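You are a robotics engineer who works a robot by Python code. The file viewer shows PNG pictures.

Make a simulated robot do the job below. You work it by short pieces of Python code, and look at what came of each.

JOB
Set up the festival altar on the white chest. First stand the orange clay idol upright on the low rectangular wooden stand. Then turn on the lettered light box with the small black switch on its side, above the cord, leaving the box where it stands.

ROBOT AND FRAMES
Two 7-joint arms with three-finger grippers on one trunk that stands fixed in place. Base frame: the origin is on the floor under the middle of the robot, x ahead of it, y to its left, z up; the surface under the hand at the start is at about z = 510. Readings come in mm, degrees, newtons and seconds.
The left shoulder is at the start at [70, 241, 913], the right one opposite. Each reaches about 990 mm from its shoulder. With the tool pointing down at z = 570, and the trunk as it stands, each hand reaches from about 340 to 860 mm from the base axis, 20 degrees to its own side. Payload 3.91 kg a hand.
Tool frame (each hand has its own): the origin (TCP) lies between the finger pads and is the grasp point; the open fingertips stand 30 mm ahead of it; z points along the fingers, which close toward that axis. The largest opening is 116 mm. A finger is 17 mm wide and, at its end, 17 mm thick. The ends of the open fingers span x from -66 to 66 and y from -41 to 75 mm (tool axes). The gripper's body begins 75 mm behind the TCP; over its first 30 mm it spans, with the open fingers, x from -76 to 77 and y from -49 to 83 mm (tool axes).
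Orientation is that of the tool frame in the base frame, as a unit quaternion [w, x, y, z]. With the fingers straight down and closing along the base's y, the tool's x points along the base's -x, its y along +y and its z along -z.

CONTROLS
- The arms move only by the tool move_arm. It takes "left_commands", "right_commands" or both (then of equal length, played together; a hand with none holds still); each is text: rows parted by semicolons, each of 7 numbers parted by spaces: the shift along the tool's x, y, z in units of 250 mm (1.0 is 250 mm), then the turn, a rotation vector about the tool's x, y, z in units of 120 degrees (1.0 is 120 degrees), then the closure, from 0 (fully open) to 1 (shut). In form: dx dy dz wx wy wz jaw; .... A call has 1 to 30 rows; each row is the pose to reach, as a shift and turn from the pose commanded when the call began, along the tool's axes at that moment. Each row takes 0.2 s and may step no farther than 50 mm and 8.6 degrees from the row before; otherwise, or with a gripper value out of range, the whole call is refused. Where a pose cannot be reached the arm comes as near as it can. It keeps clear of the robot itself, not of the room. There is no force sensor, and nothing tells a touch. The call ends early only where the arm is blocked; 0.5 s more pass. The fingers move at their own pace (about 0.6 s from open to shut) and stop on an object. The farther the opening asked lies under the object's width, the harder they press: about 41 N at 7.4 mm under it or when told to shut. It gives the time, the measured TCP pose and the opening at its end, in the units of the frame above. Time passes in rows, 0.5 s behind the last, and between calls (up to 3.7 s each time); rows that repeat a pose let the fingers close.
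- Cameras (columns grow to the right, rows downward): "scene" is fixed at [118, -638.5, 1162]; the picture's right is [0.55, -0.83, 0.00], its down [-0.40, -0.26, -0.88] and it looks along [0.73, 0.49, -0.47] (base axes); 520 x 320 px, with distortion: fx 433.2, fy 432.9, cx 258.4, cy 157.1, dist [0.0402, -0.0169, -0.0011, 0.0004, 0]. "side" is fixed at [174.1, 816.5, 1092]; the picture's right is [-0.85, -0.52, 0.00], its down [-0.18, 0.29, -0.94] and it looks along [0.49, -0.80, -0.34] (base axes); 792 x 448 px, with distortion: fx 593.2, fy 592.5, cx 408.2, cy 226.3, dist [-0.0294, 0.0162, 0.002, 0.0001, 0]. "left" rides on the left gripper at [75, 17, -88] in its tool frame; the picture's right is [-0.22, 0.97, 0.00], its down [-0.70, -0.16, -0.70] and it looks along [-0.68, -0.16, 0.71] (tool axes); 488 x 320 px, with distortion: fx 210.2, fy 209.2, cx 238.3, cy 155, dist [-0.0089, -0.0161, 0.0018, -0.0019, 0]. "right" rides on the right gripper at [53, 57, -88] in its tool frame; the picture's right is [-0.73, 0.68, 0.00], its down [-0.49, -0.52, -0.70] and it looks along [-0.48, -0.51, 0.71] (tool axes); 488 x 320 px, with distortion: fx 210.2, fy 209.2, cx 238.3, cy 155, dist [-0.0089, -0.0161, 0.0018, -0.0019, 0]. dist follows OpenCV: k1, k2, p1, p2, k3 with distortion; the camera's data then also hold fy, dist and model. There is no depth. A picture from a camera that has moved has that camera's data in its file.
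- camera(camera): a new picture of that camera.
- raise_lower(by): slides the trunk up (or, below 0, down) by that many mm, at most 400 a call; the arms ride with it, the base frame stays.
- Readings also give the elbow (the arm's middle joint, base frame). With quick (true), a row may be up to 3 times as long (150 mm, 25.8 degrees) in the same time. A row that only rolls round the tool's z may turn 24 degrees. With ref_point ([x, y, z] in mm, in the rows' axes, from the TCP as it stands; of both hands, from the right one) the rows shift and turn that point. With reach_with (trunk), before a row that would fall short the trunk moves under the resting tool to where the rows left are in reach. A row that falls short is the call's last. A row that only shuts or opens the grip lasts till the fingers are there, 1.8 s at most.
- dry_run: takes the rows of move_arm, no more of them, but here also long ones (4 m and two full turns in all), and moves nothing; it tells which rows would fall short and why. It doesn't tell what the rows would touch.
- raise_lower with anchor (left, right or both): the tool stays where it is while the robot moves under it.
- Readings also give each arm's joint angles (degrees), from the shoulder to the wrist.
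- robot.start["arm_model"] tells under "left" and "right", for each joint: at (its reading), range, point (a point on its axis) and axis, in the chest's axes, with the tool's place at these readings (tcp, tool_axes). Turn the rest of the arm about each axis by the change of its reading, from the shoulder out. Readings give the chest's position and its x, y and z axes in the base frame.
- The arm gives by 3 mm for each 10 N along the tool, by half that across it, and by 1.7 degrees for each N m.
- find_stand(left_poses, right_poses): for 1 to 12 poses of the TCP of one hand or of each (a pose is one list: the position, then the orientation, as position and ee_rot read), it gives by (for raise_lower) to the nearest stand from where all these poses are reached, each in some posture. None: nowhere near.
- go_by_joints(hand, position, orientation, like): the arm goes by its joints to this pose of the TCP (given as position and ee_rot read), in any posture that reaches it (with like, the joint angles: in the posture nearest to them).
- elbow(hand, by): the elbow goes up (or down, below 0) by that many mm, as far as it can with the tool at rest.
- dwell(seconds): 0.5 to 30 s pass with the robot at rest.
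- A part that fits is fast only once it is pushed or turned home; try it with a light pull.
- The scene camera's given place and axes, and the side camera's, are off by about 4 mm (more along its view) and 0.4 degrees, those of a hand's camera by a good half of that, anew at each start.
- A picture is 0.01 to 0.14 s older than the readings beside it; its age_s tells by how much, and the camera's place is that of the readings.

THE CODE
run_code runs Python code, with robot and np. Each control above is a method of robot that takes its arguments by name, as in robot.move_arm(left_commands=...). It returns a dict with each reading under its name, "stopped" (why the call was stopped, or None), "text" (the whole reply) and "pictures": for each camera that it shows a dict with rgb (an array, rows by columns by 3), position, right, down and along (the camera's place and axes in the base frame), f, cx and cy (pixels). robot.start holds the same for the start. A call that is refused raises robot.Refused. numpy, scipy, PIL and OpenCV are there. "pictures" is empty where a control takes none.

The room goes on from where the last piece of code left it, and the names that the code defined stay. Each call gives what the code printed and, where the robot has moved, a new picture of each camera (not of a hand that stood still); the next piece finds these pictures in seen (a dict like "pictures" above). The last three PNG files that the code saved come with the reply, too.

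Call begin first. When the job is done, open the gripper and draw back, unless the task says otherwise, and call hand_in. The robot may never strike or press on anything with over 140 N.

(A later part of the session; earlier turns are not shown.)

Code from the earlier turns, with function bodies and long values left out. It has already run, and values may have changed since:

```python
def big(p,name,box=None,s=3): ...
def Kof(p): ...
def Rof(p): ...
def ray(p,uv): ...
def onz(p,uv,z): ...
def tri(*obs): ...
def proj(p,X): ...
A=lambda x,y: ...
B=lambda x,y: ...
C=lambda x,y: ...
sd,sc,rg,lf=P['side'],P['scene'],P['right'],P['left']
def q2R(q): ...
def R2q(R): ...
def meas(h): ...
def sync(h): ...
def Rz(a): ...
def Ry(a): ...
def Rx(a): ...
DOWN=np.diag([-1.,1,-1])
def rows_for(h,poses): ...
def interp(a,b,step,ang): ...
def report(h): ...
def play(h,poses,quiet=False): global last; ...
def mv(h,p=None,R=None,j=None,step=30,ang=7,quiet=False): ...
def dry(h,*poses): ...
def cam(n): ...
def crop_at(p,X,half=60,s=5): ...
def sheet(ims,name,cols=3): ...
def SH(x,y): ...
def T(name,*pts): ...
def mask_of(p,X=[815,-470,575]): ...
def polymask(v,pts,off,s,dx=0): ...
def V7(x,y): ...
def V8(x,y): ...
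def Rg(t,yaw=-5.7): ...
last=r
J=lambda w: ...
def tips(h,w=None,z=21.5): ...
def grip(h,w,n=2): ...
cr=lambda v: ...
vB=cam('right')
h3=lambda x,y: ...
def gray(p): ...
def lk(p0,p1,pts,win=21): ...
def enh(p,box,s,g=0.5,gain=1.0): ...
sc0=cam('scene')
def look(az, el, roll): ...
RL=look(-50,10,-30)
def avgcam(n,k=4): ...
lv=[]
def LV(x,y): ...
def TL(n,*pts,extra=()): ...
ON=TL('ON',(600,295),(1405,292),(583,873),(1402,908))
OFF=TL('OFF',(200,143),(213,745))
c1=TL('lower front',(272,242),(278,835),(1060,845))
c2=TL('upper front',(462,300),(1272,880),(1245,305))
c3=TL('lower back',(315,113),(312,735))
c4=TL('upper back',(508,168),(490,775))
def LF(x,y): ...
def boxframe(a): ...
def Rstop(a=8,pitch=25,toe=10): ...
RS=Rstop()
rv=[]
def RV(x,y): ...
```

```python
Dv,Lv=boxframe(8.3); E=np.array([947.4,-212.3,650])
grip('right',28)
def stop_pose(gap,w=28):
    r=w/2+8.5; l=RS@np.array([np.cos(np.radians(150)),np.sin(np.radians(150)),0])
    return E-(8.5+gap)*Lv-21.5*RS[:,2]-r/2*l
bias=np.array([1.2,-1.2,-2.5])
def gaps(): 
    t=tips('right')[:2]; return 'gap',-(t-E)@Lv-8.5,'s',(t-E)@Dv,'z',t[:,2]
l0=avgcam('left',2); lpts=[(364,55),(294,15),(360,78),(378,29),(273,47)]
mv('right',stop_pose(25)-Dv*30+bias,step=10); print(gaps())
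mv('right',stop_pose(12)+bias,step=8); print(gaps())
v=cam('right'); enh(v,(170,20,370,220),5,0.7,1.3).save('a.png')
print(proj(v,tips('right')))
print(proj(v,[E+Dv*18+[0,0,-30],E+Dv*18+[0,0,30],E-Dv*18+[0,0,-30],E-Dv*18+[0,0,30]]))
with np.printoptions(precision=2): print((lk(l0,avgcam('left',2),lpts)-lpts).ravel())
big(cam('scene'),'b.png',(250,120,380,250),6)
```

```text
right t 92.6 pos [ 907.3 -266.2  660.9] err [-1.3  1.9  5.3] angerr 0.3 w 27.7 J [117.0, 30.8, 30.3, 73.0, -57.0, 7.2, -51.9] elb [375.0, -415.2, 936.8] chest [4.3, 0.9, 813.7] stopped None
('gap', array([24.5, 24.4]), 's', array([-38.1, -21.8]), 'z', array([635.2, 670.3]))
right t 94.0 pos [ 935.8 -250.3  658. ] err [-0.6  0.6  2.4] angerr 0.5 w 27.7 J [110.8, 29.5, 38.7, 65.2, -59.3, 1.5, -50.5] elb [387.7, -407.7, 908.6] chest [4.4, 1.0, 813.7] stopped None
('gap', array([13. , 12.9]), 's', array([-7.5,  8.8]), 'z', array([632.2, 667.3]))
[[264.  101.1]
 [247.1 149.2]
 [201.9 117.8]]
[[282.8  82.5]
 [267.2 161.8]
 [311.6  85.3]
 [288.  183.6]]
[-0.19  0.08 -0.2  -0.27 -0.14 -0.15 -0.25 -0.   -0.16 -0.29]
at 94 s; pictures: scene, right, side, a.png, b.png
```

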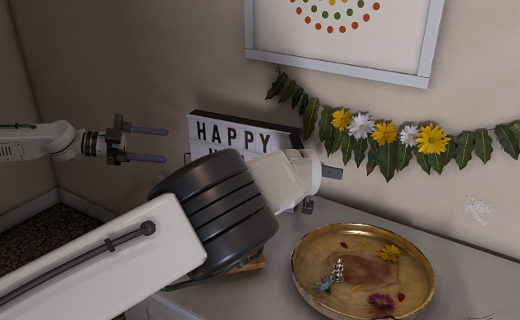

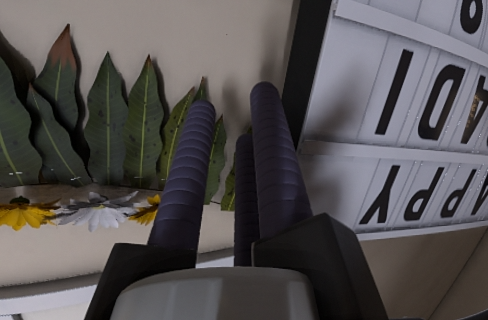

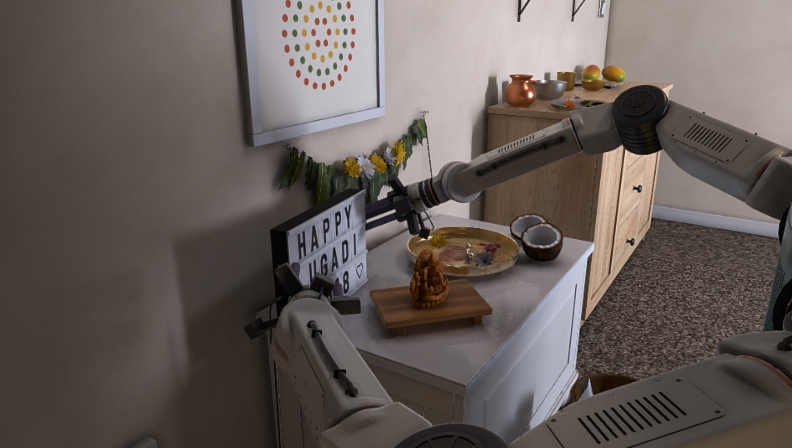

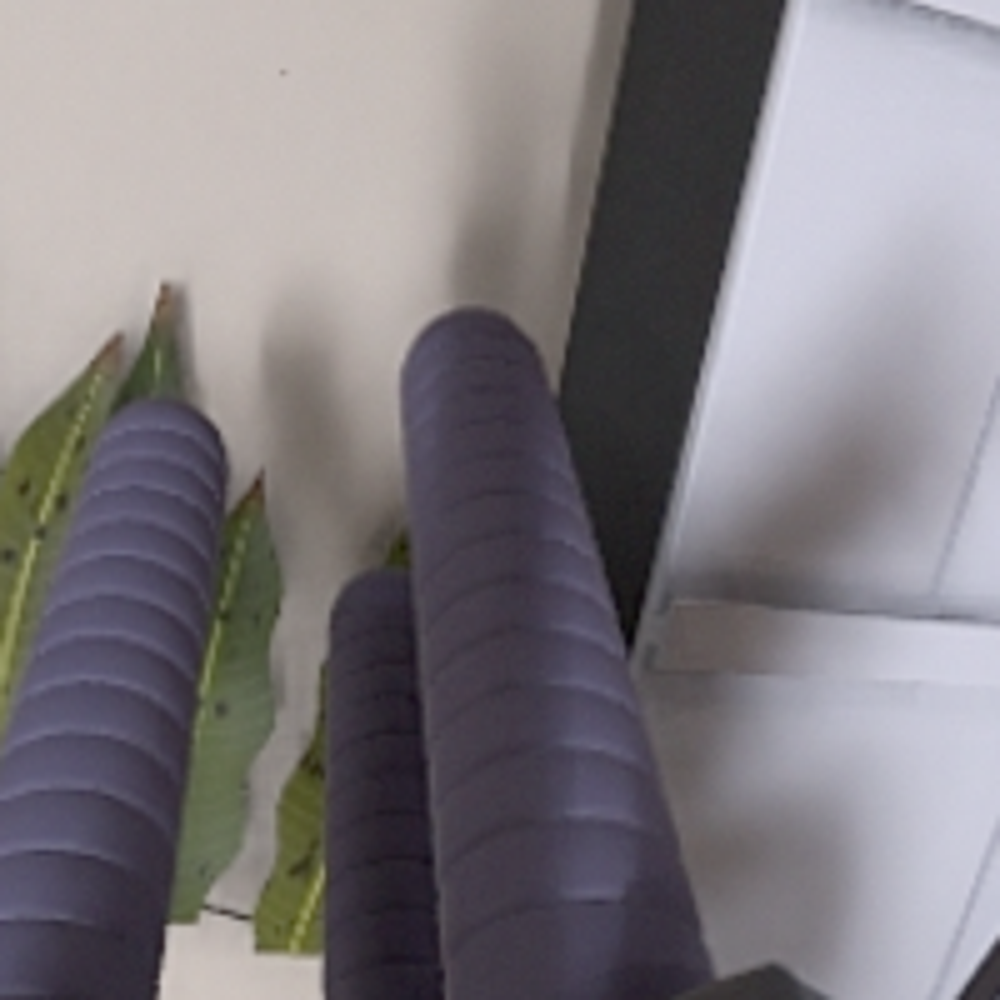

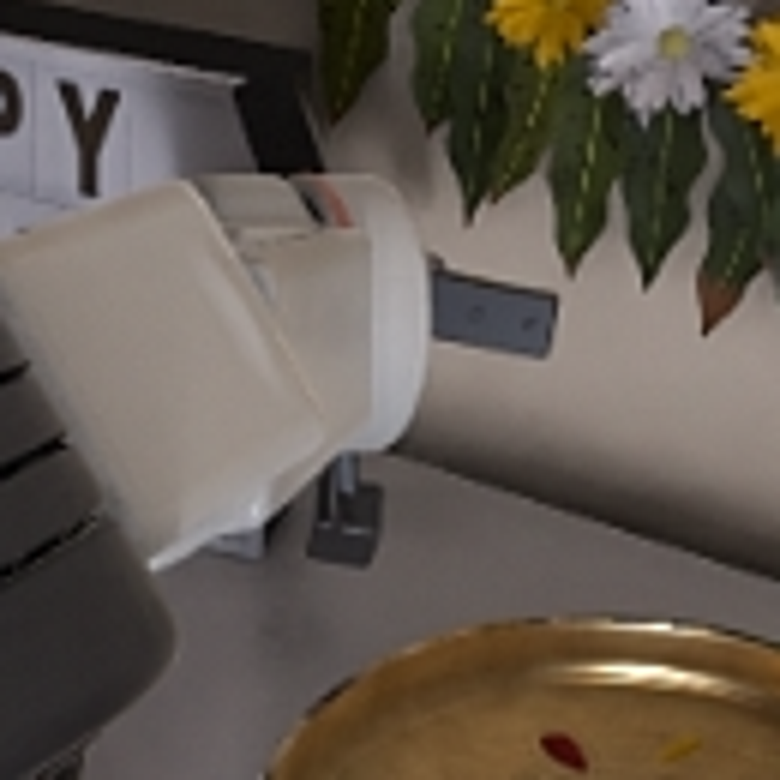

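```python
l0=avgcam('left',3); lpts2=lpts+[(256,130),(290,150),(430,100)]
bias=np.array([0.8,-0.8,-3.0])
with np.printoptions(precision=2):
  for g in (5,2,0.5,-1):
    mv('right',stop_pose(g)+bias,step=3,quiet=True); d=lk(l0,avgcam('left',3),lpts2)-lpts2
    print(g,gaps(),'box',d[:5].mean(0),'bg',d[5:].mean(0))
    if np.linalg.norm(d[:5].mean(0)-d[5:].mean(0))>0.3: break
v=cam('right'); enh(v,(170,20,370,220),5,0.6,1.5).save('a.png')
```

```text
5 ('gap', array([5.4 , 5.33]), 's', array([-8.19,  8.08]), 'z', array([630.88, 666.01])) box [0.19 0.18] bg [0.06 0.05]
2 ('gap', array([1.37, 1.33]), 's', array([-5.99, 10.31]), 'z', array([631.28, 666.39])) box [ 0.06 -0.05] bg [ 0.1  -0.03]
0.5 ('gap', array([-0.17, -0.21]), 's', array([-6.88,  9.42]), 'z', array([630.38, 665.49])) box [0.11 0.08] bg [ 0.13 -0.05]
-1 ('gap', array([-0.65, -0.81]), 's', array([-7.33,  9.01]), 'z', array([630.82, 665.92])) box [0.1  0.05] bg [0.21 0.02]
at 97 s; pictures: scene, right, side, a.png
```

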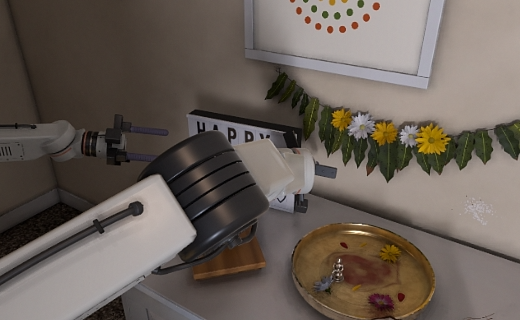

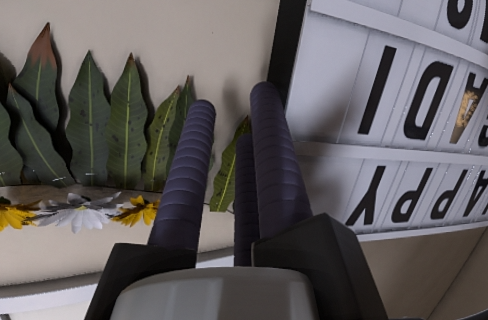

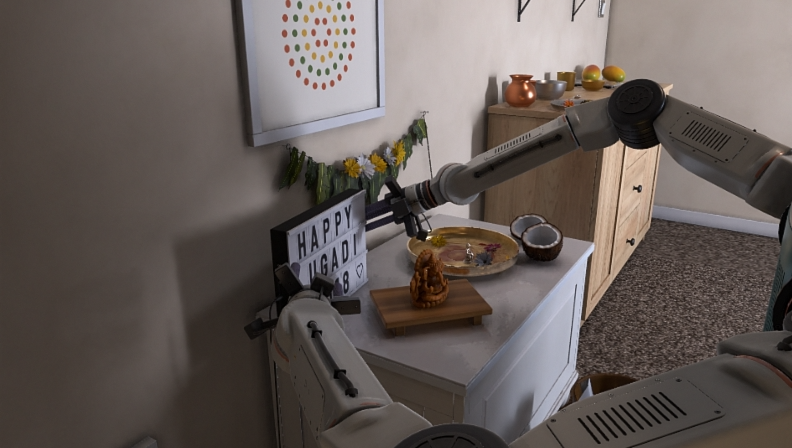

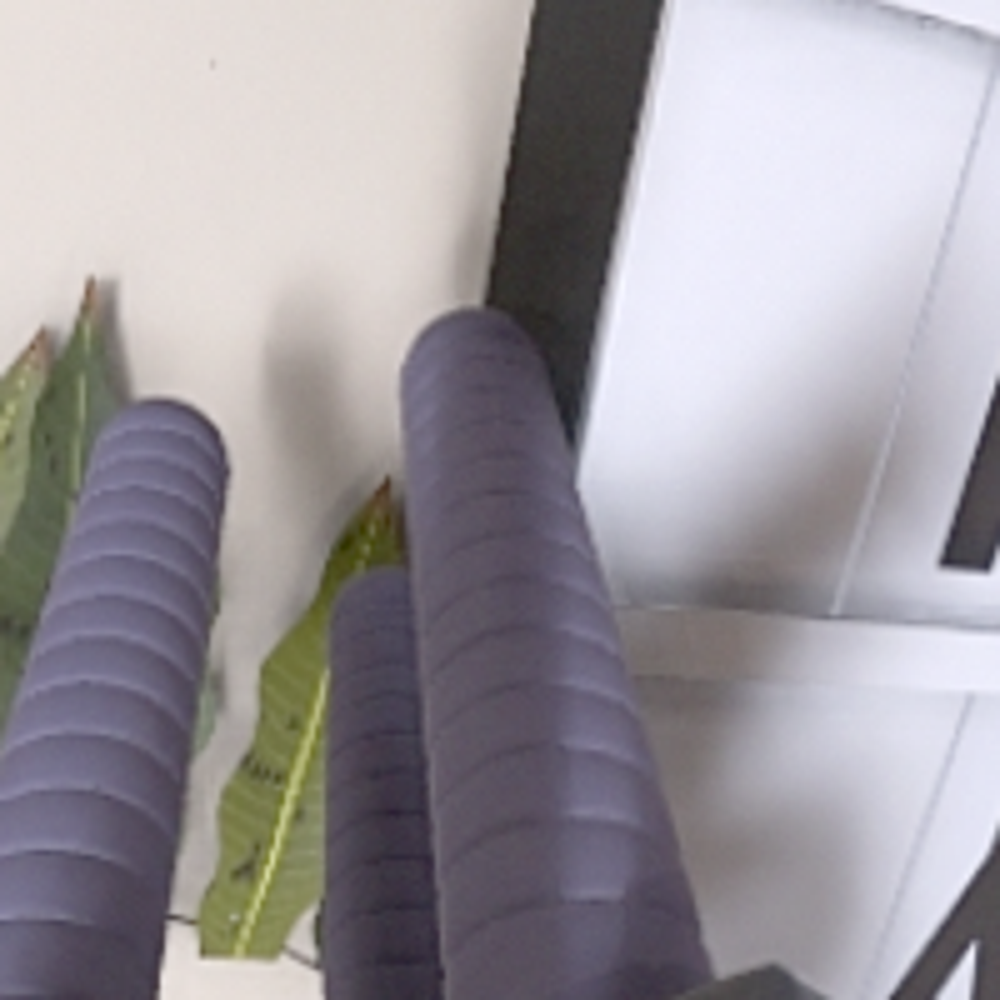

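```python
rstop=avgcam('right',2)
d210=RL@np.array([np.cos(np.radians(210)),np.sin(np.radians(210)),0])
F0=np.array([904.2,83.9,651.5])  # on the side face, behind the ON half
def press_pose(n,ds=0,dz=0,w=76):  # n: distance of the fingertip's surface from the box's side face
    return F0+Lv*(n+8.5)+Dv*ds+[0,0,dz]-21.5*RL[:,2]-(w/2+8.5)*d210
def lrep():
    t=tips('left')[1]-F0; return 'n %.1f s %.1f dz %.1f'%(t@Lv-8.5,t@Dv,t[2])
mv('left',[830,175,665],step=15,quiet=True)
mv('left',press_pose(35,0,8),step=15,quiet=True)
mv('left',press_pose(22),step=6); print(lrep())
v=avgcam('left',3); la=v
print('tips',proj(v,tips('left')),'ON OFF',proj(v,[ON,OFF]),'corners',proj(v,[c1,c2,c3,c4]))
enh(v,(170,120,270,200),12,0.5,2.5).save('a.png'); enh(v,(0,0,488,320),3,0.6,1.5).save('b.png')
```

```text
left t 100.7 pos [921.8 161.4 655.8] err [-0.   1.2  0.6] angerr 0.3 w 75.9 J [75.0, 31.6, 103.8, 48.7, -14.9, -39.2, -132.6] elb [395.4, 407.3, 733.7] chest [4.8, 1.0, 813.7] stopped None
n 23.1 s 0.4 dz 0.7
tips [[313.9 107.2]
 [220.7 168.4]
 [176.9  67.5]] ON OFF [[233.1 163.6]
 [198.2 151.6]] corners [[204.6 160.1]
 [220.2 167.2]
 [207.5 150.8]
 [224.3 154.5]]
at 101 s; pictures: scene, left, side, a.png, b.png
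```

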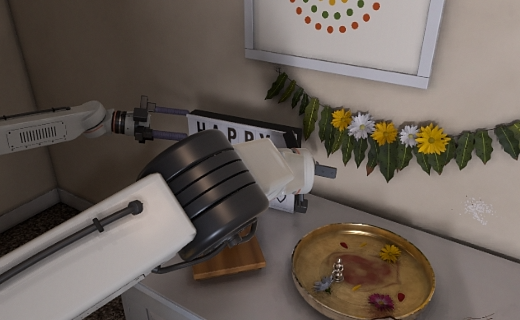

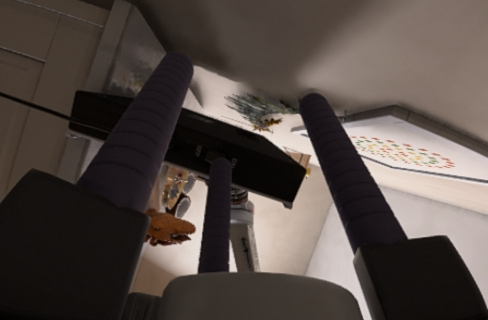

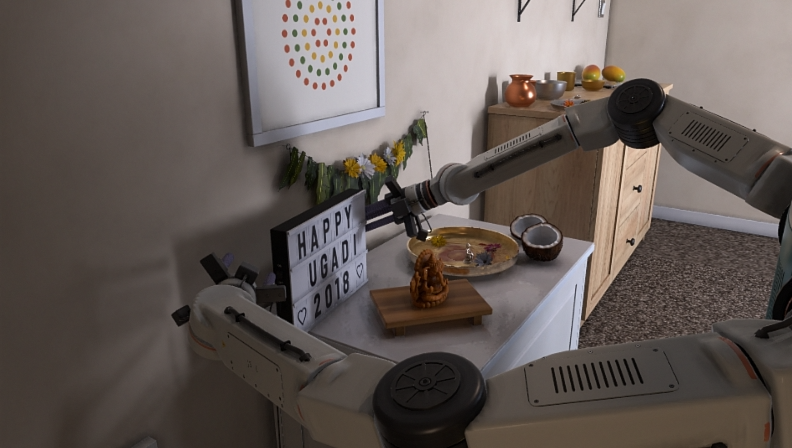

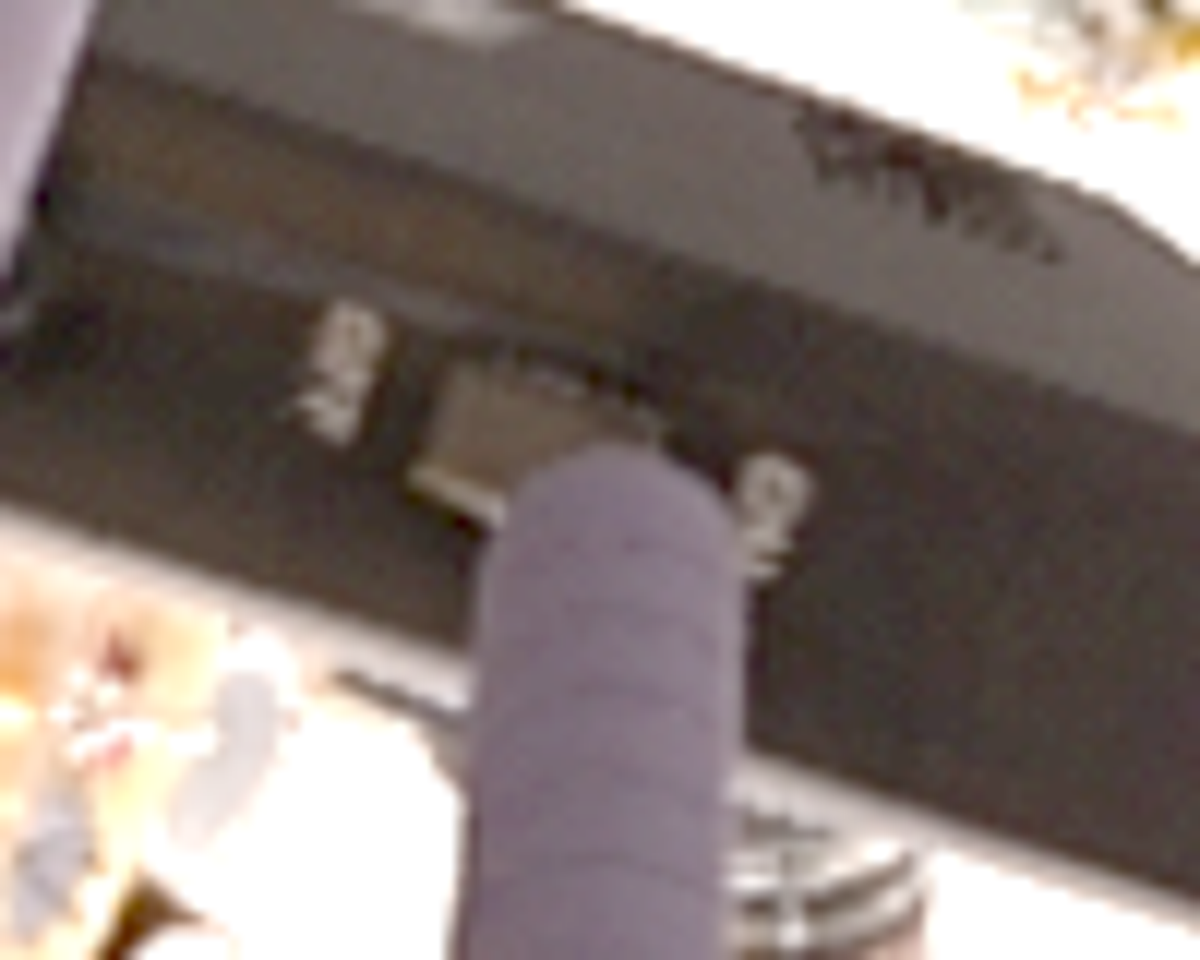

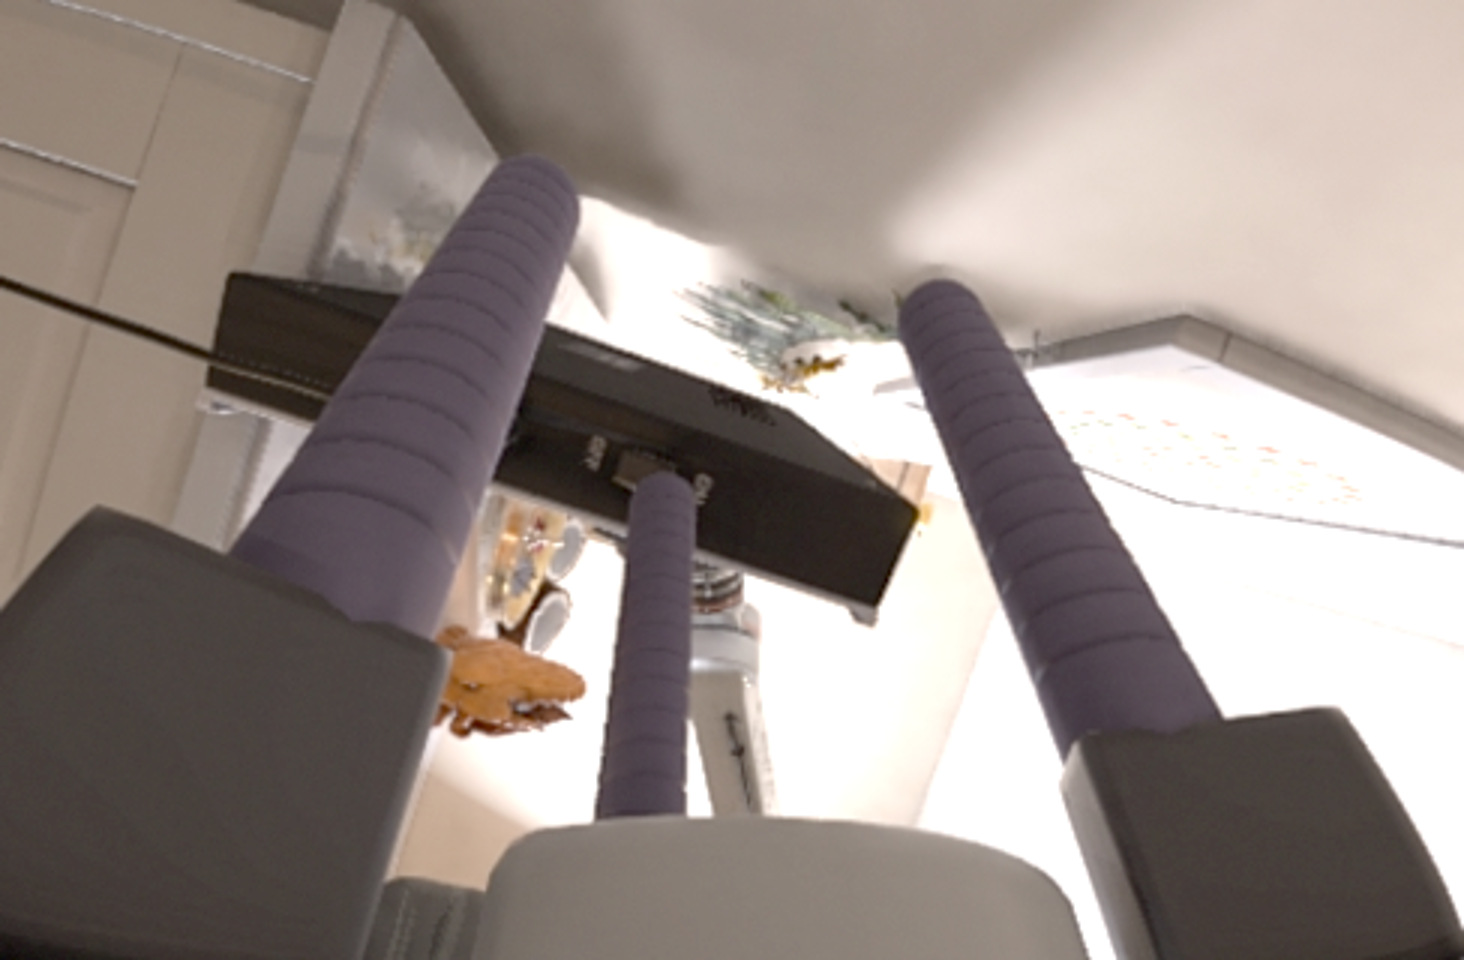

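```python
rpts=[(388,50),(375,128),(422,130),(378,200),(405,215),(437,70)]; rbg=[(47,25),(87,53),(131,56),(80,212)]
def boxstate():
    v=cam('right'); d=lk(rstop,v,rpts+rbg)-(rpts+rbg)
    return v,v['rgb'][40:120,310:350].mean((0,1)),v['rgb'][10:50,200:240].mean((0,1)),d[:6].mean(0),d[6:].mean(0)
_,b0,w0,_,_=boxstate(); print(b0,w0)
def presstep(n,**k):
    mv('left',press_pose(n,**k),step=2.5,quiet=True)
    v,b,w,db,dg=boxstate()
    with np.printoptions(precision=2): print(n,lrep(),'| right gap',gaps()[1],'| bright',b.round(),w.round(),'box',db,'bg',dg,last['stopped'])
    return abs(b.sum()/w.sum()/(b0.sum()/w0.sum())-1)>0.12
for n in (12,8,6,4.5,3,1.5):
    if presstep(n,dz=-0.4): break
v=avgcam('left',2); enh(v,(170,120,270,200),12,0.5,2.5).save('a.png')
```

```text
[125.2 124.3 136. ] [134.6 126.3 122.4]
12 n 11.5 s -0.2 dz -0.2 | right gap [0.49 0.4 ] | bright [133. 132. 145.] [143. 134. 130.] box [0.35 0.18] bg [0.28 0.13] None
8 n 7.6 s -0.7 dz 0.7 | right gap [0.48 0.38] | bright [137. 136. 149.] [147. 138. 134.] box [0.24 0.26] bg [0.27 0.31] None
6 n 8.1 s -2.0 dz 0.7 | right gap [0.79 0.69] | bright [136. 135. 148.] [146. 137. 133.] box [0.23 0.22] bg [0.73 0.23] None
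4.5 n 5.9 s -0.1 dz 0.7 | right gap [-0.57 -0.66] | bright [185. 198. 222.] [140. 133. 131.] box [0.04 0.49] bg [1.08 0.07] None
at 104 s; pictures: scene, left, side, a.png
```

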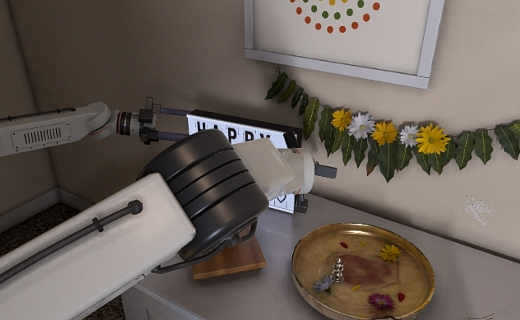

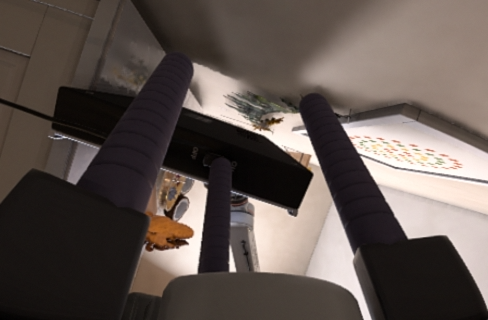

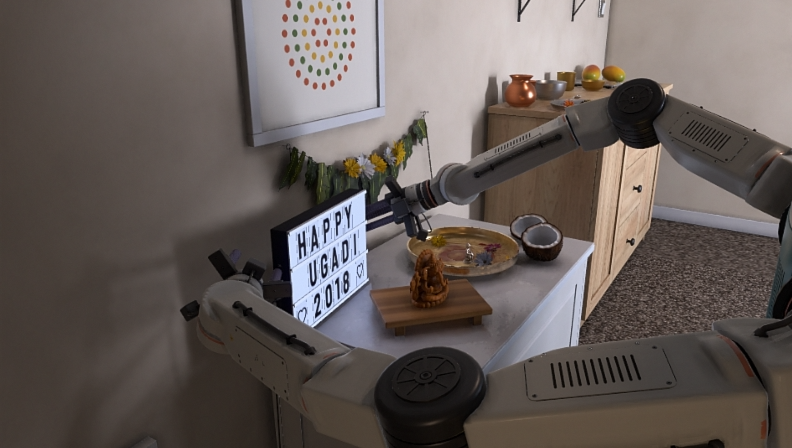

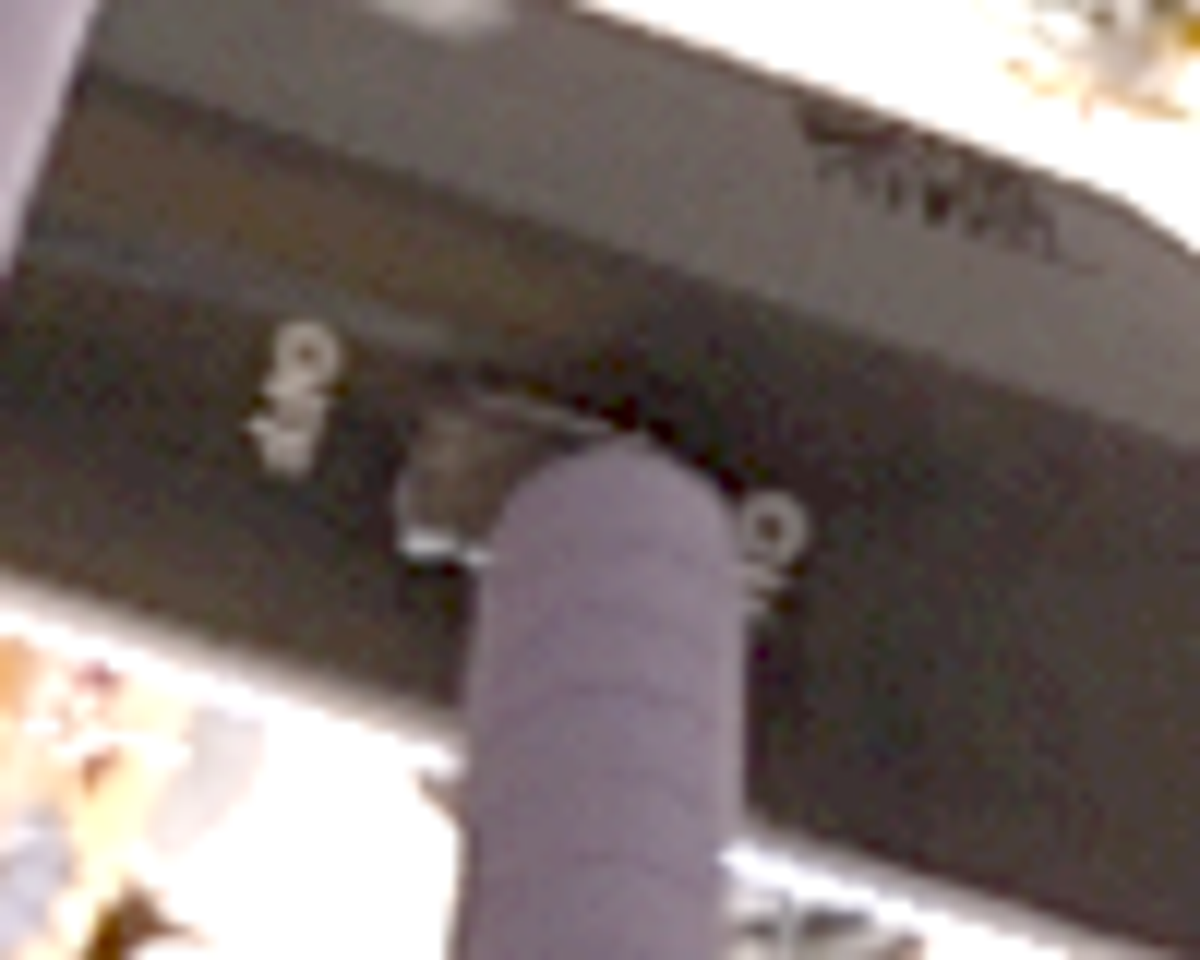

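```python
mv('left',press_pose(20),step=4,quiet=True)
mv('left',press_pose(45,-40,8),step=12)
v=avgcam('left',2); u=proj(v,[903,87,645])[0].round().astype(int); enh(v,(u[0]-45,u[1]-35,u[0]+45,u[1]+35),10,0.5,2.5).save('a.png')
print(boxstate()[1:])
mv('right',stop_pose(20)+bias,step=5,quiet=True)
mv('right',[850,-300,700],step=15)
```

```text
left t 106.5 pos [876.7 176.1 664. ] err [-2.2 -1.1  0.8] angerr 0.4 w 75.9 J [74.5, 41.7, 101.5, 64.7, -16.5, -32.2, -131.5] elb [360.1, 462.5, 741.3] chest [4.6, 1.0, 813.7] stopped None
(array([177.4, 189.5, 213. ]), array([134.2, 126.9, 125.4]), array([0.3, 0.4]), array([ 0.6, -0.1]))
right t 110.3 pos [ 848.8 -296.5  701.6] err [-1.2  3.5  1.6] angerr 0.4 w 27.7 J [131.4, 34.8, 19.9, 87.4, -55.1, 10.6, -53.5] elb [324.4, -440.8, 995.5] chest [4.4, 0.9, 813.7] stopped None
at 110 s; pictures: scene, right, left, side, a.png
```

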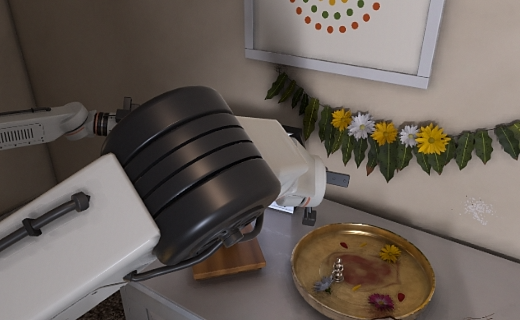

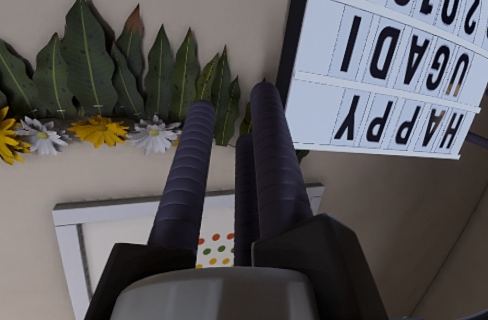

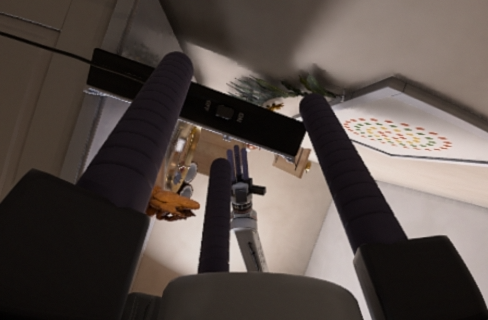

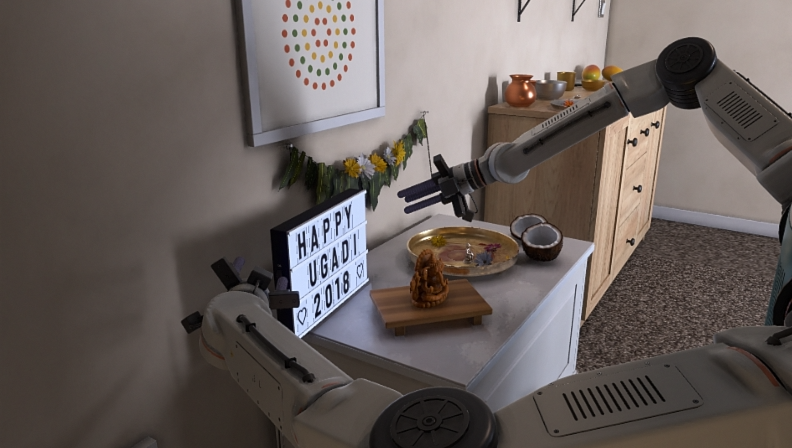

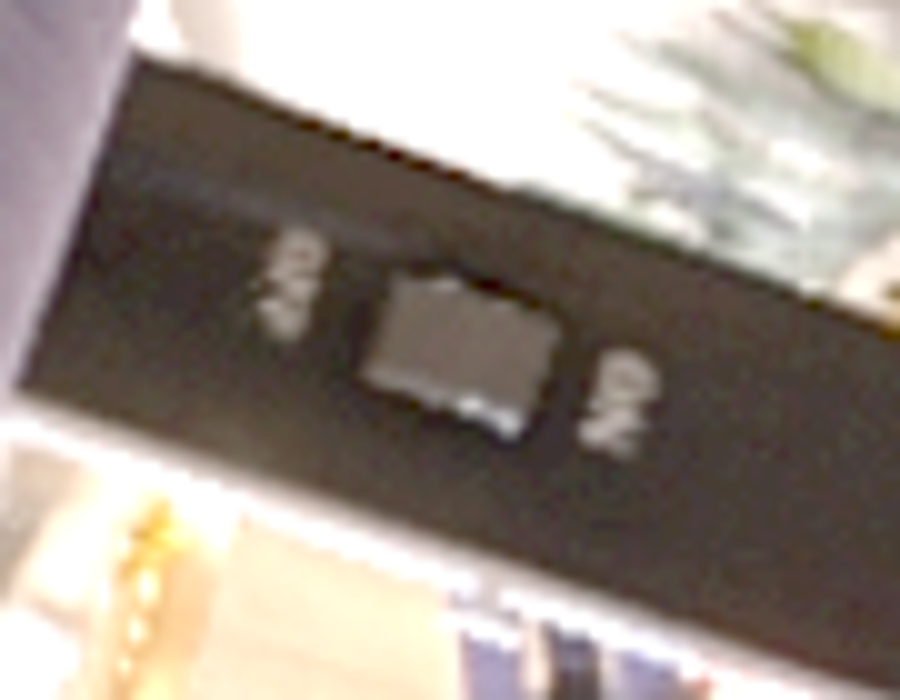

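```python
mv('left',[750,230,740],step=20)
mv('left',[660,260,860],look(-50,50,-30),step=25)
grip('left',116)
mv('right',[760,-320,770],step=20)
mv('right',[620,-420,850],Rz(24)@DOWN,step=25)
grip('right',116)
last=robot.dwell(seconds=3)
e1=avgcam('side',3); e2=avgcam('scene',3)
with np.printoptions(precision=2):
    pp=[(272,230),(280,336),(370,291),(491,310),(408,246),(518,252),(470,254),(543,236),(492,247),(483,259),(522,222)]
    print((lk(sd,e1,pp,13)-pp))
sheet([enh(sd,(240,160,620,400),2.5,1),enh(e1,(240,160,620,400),2.5,1)],'a.png',2)
big(e2,'b.png',(140,90,460,320),4)
```

```text
left t 112.5 pos [749.5 230.1 740. ] err [-0.5  0.1  0. ] angerr 0.4 w 75.9 J [81.4, 66.0, 96.7, 96.1, -23.0, -25.1, -119.9] elb [250.0, 566.7, 787.2] chest [4.0, -0.0, 812.4] stopped None
left t 115.0 pos [656.9 259.3 860. ] err [-3.1 -0.7  0. ] angerr 0.4 w 75.9 J [121.9, 63.2, 80.5, 97.1, -40.4, -80.5, -52.0] elb [238.1, 555.9, 914.1] chest [2.6, -1.1, 814.0] stopped None
right t 117.5 pos [ 759.3 -317.3  770.8] err [-0.7  2.7  0.8] angerr 0.4 w 27.7 J [152.8, 38.9, 8.4, 104.8, -49.8, 9.2, -57.8] elb [226.9, -468.5, 1059.1] chest [2.3, -1.1, 813.9] stopped None
right t 121.0 pos [ 618.8 -416.6  852.1] err [-1.2  3.4  2.1] angerr 0.4 w 27.7 J [158.2, 19.2, -2.6, 78.0, 11.0, -93.9, -2.1] elb [231.6, -365.8, 1124.7] chest [3.6, 0.7, 812.6] stopped None
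[[   1.98  -26.64]
 [  -0.02   -0.05]
 [ -59.23   39.25]
 [ 331.88   27.21]
 [   1.31 -119.97]
 [  28.72   37.82]
 [ -71.56  -15.56]
 [  -4.08    7.74]
 [ -42.01   40.36]
 [ -52.28   47.15]
 [  -0.04    0.  ]]
at 125 s; pictures: scene, right, left, side, a.png, b.png
```

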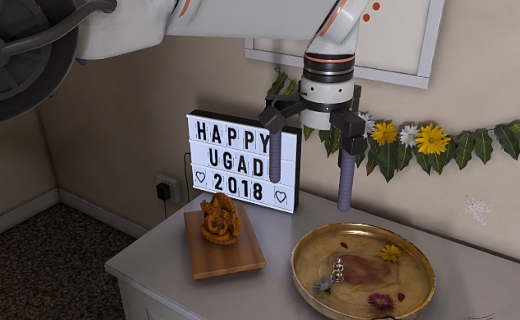

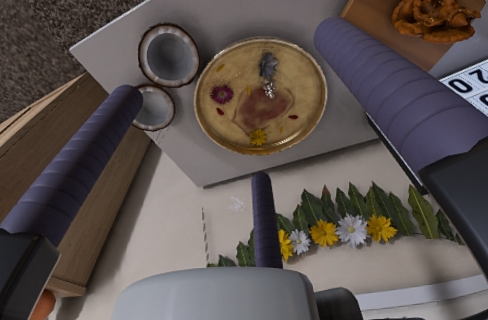

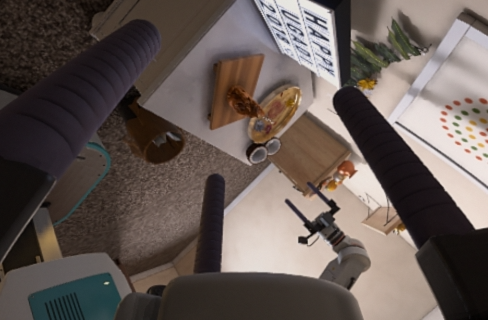

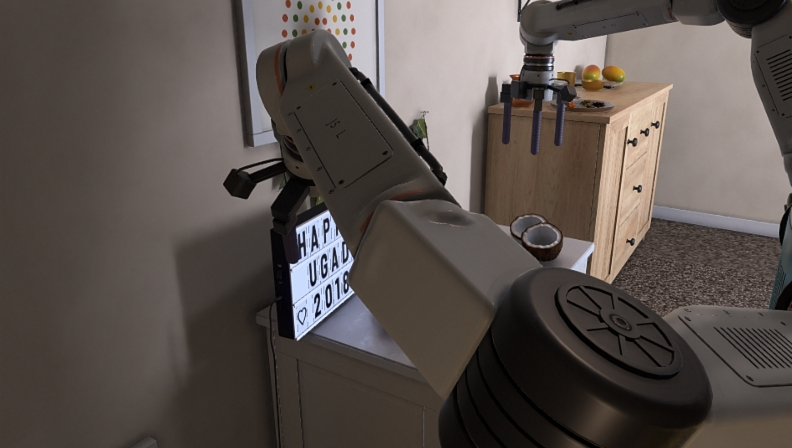

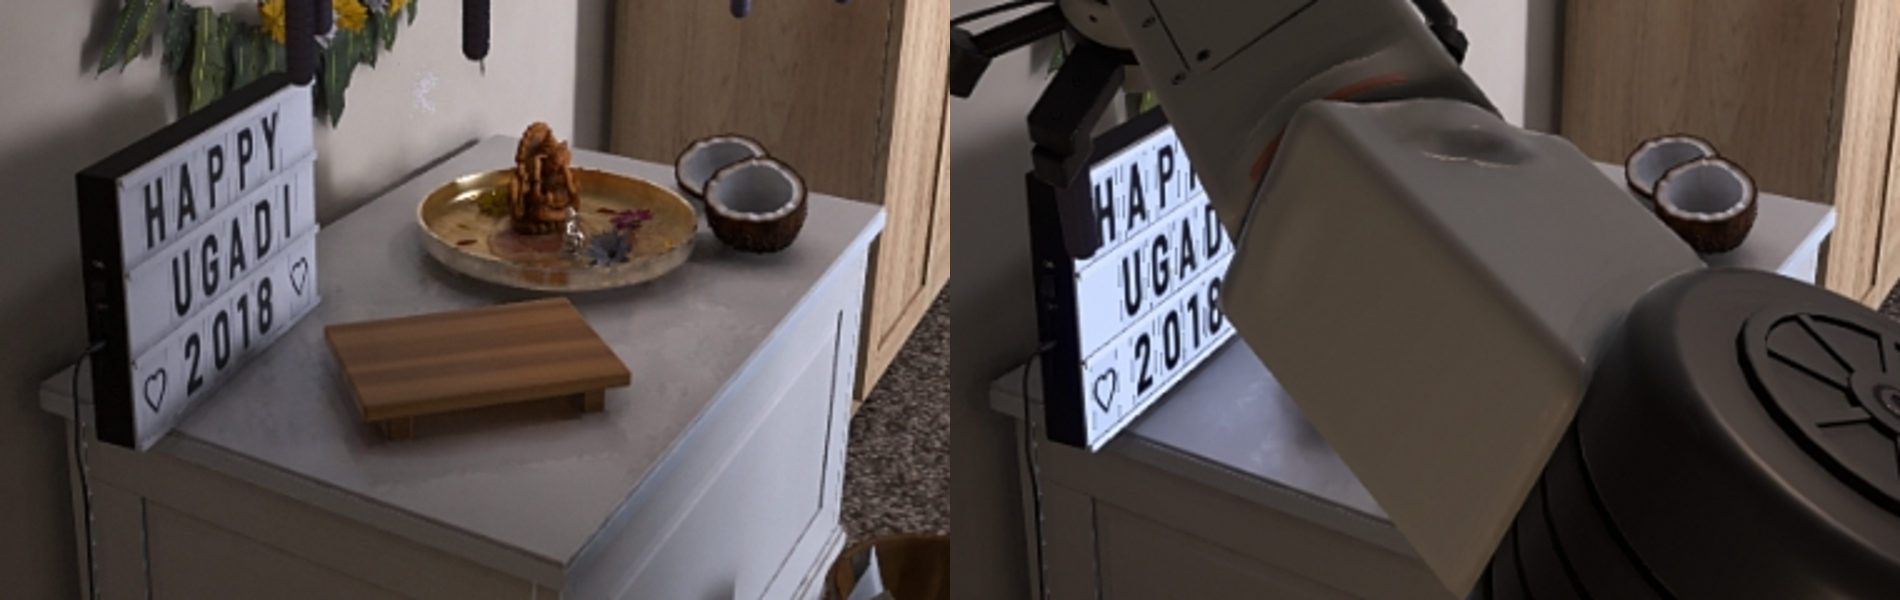

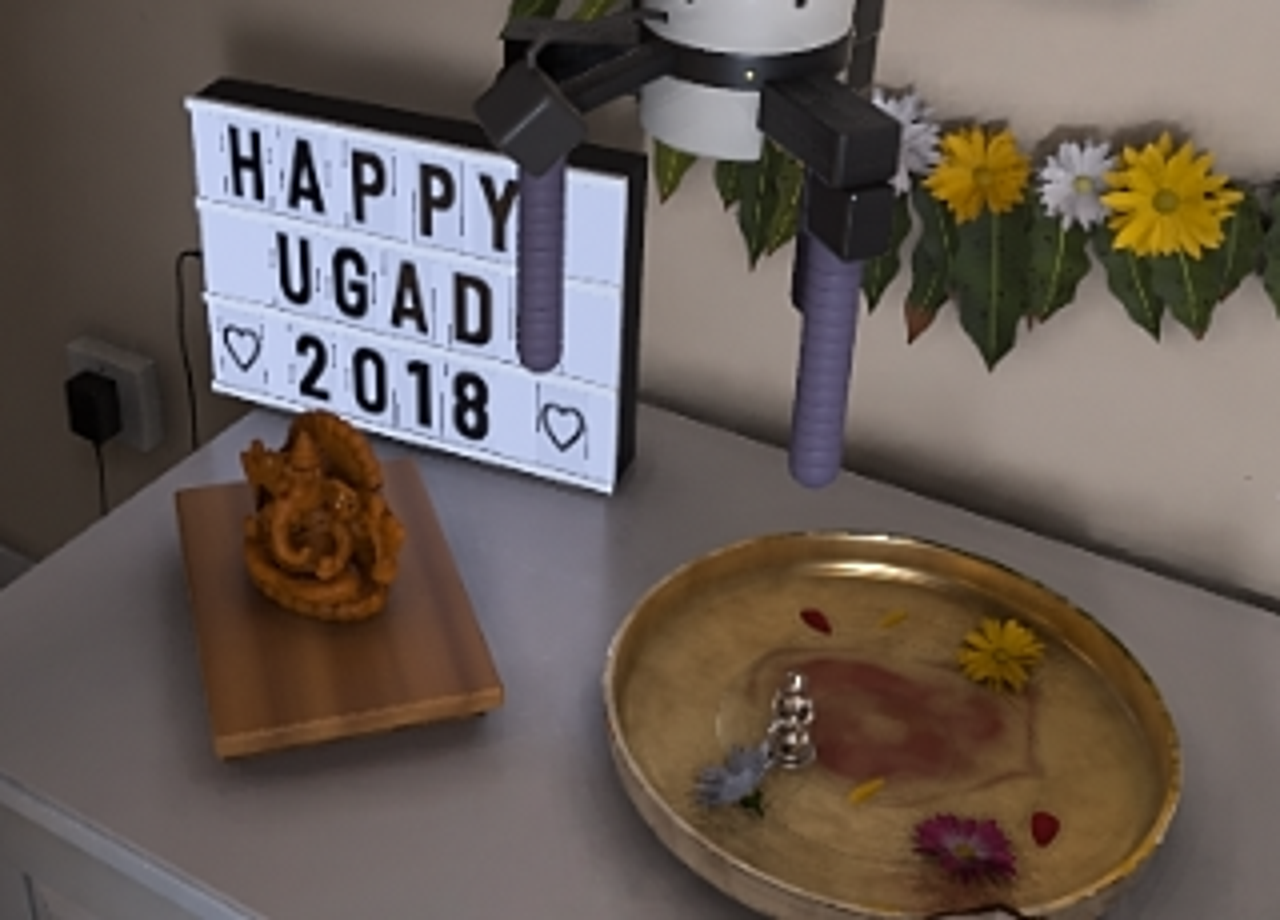

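Request:
hand_in()

```text
Handed in.
```

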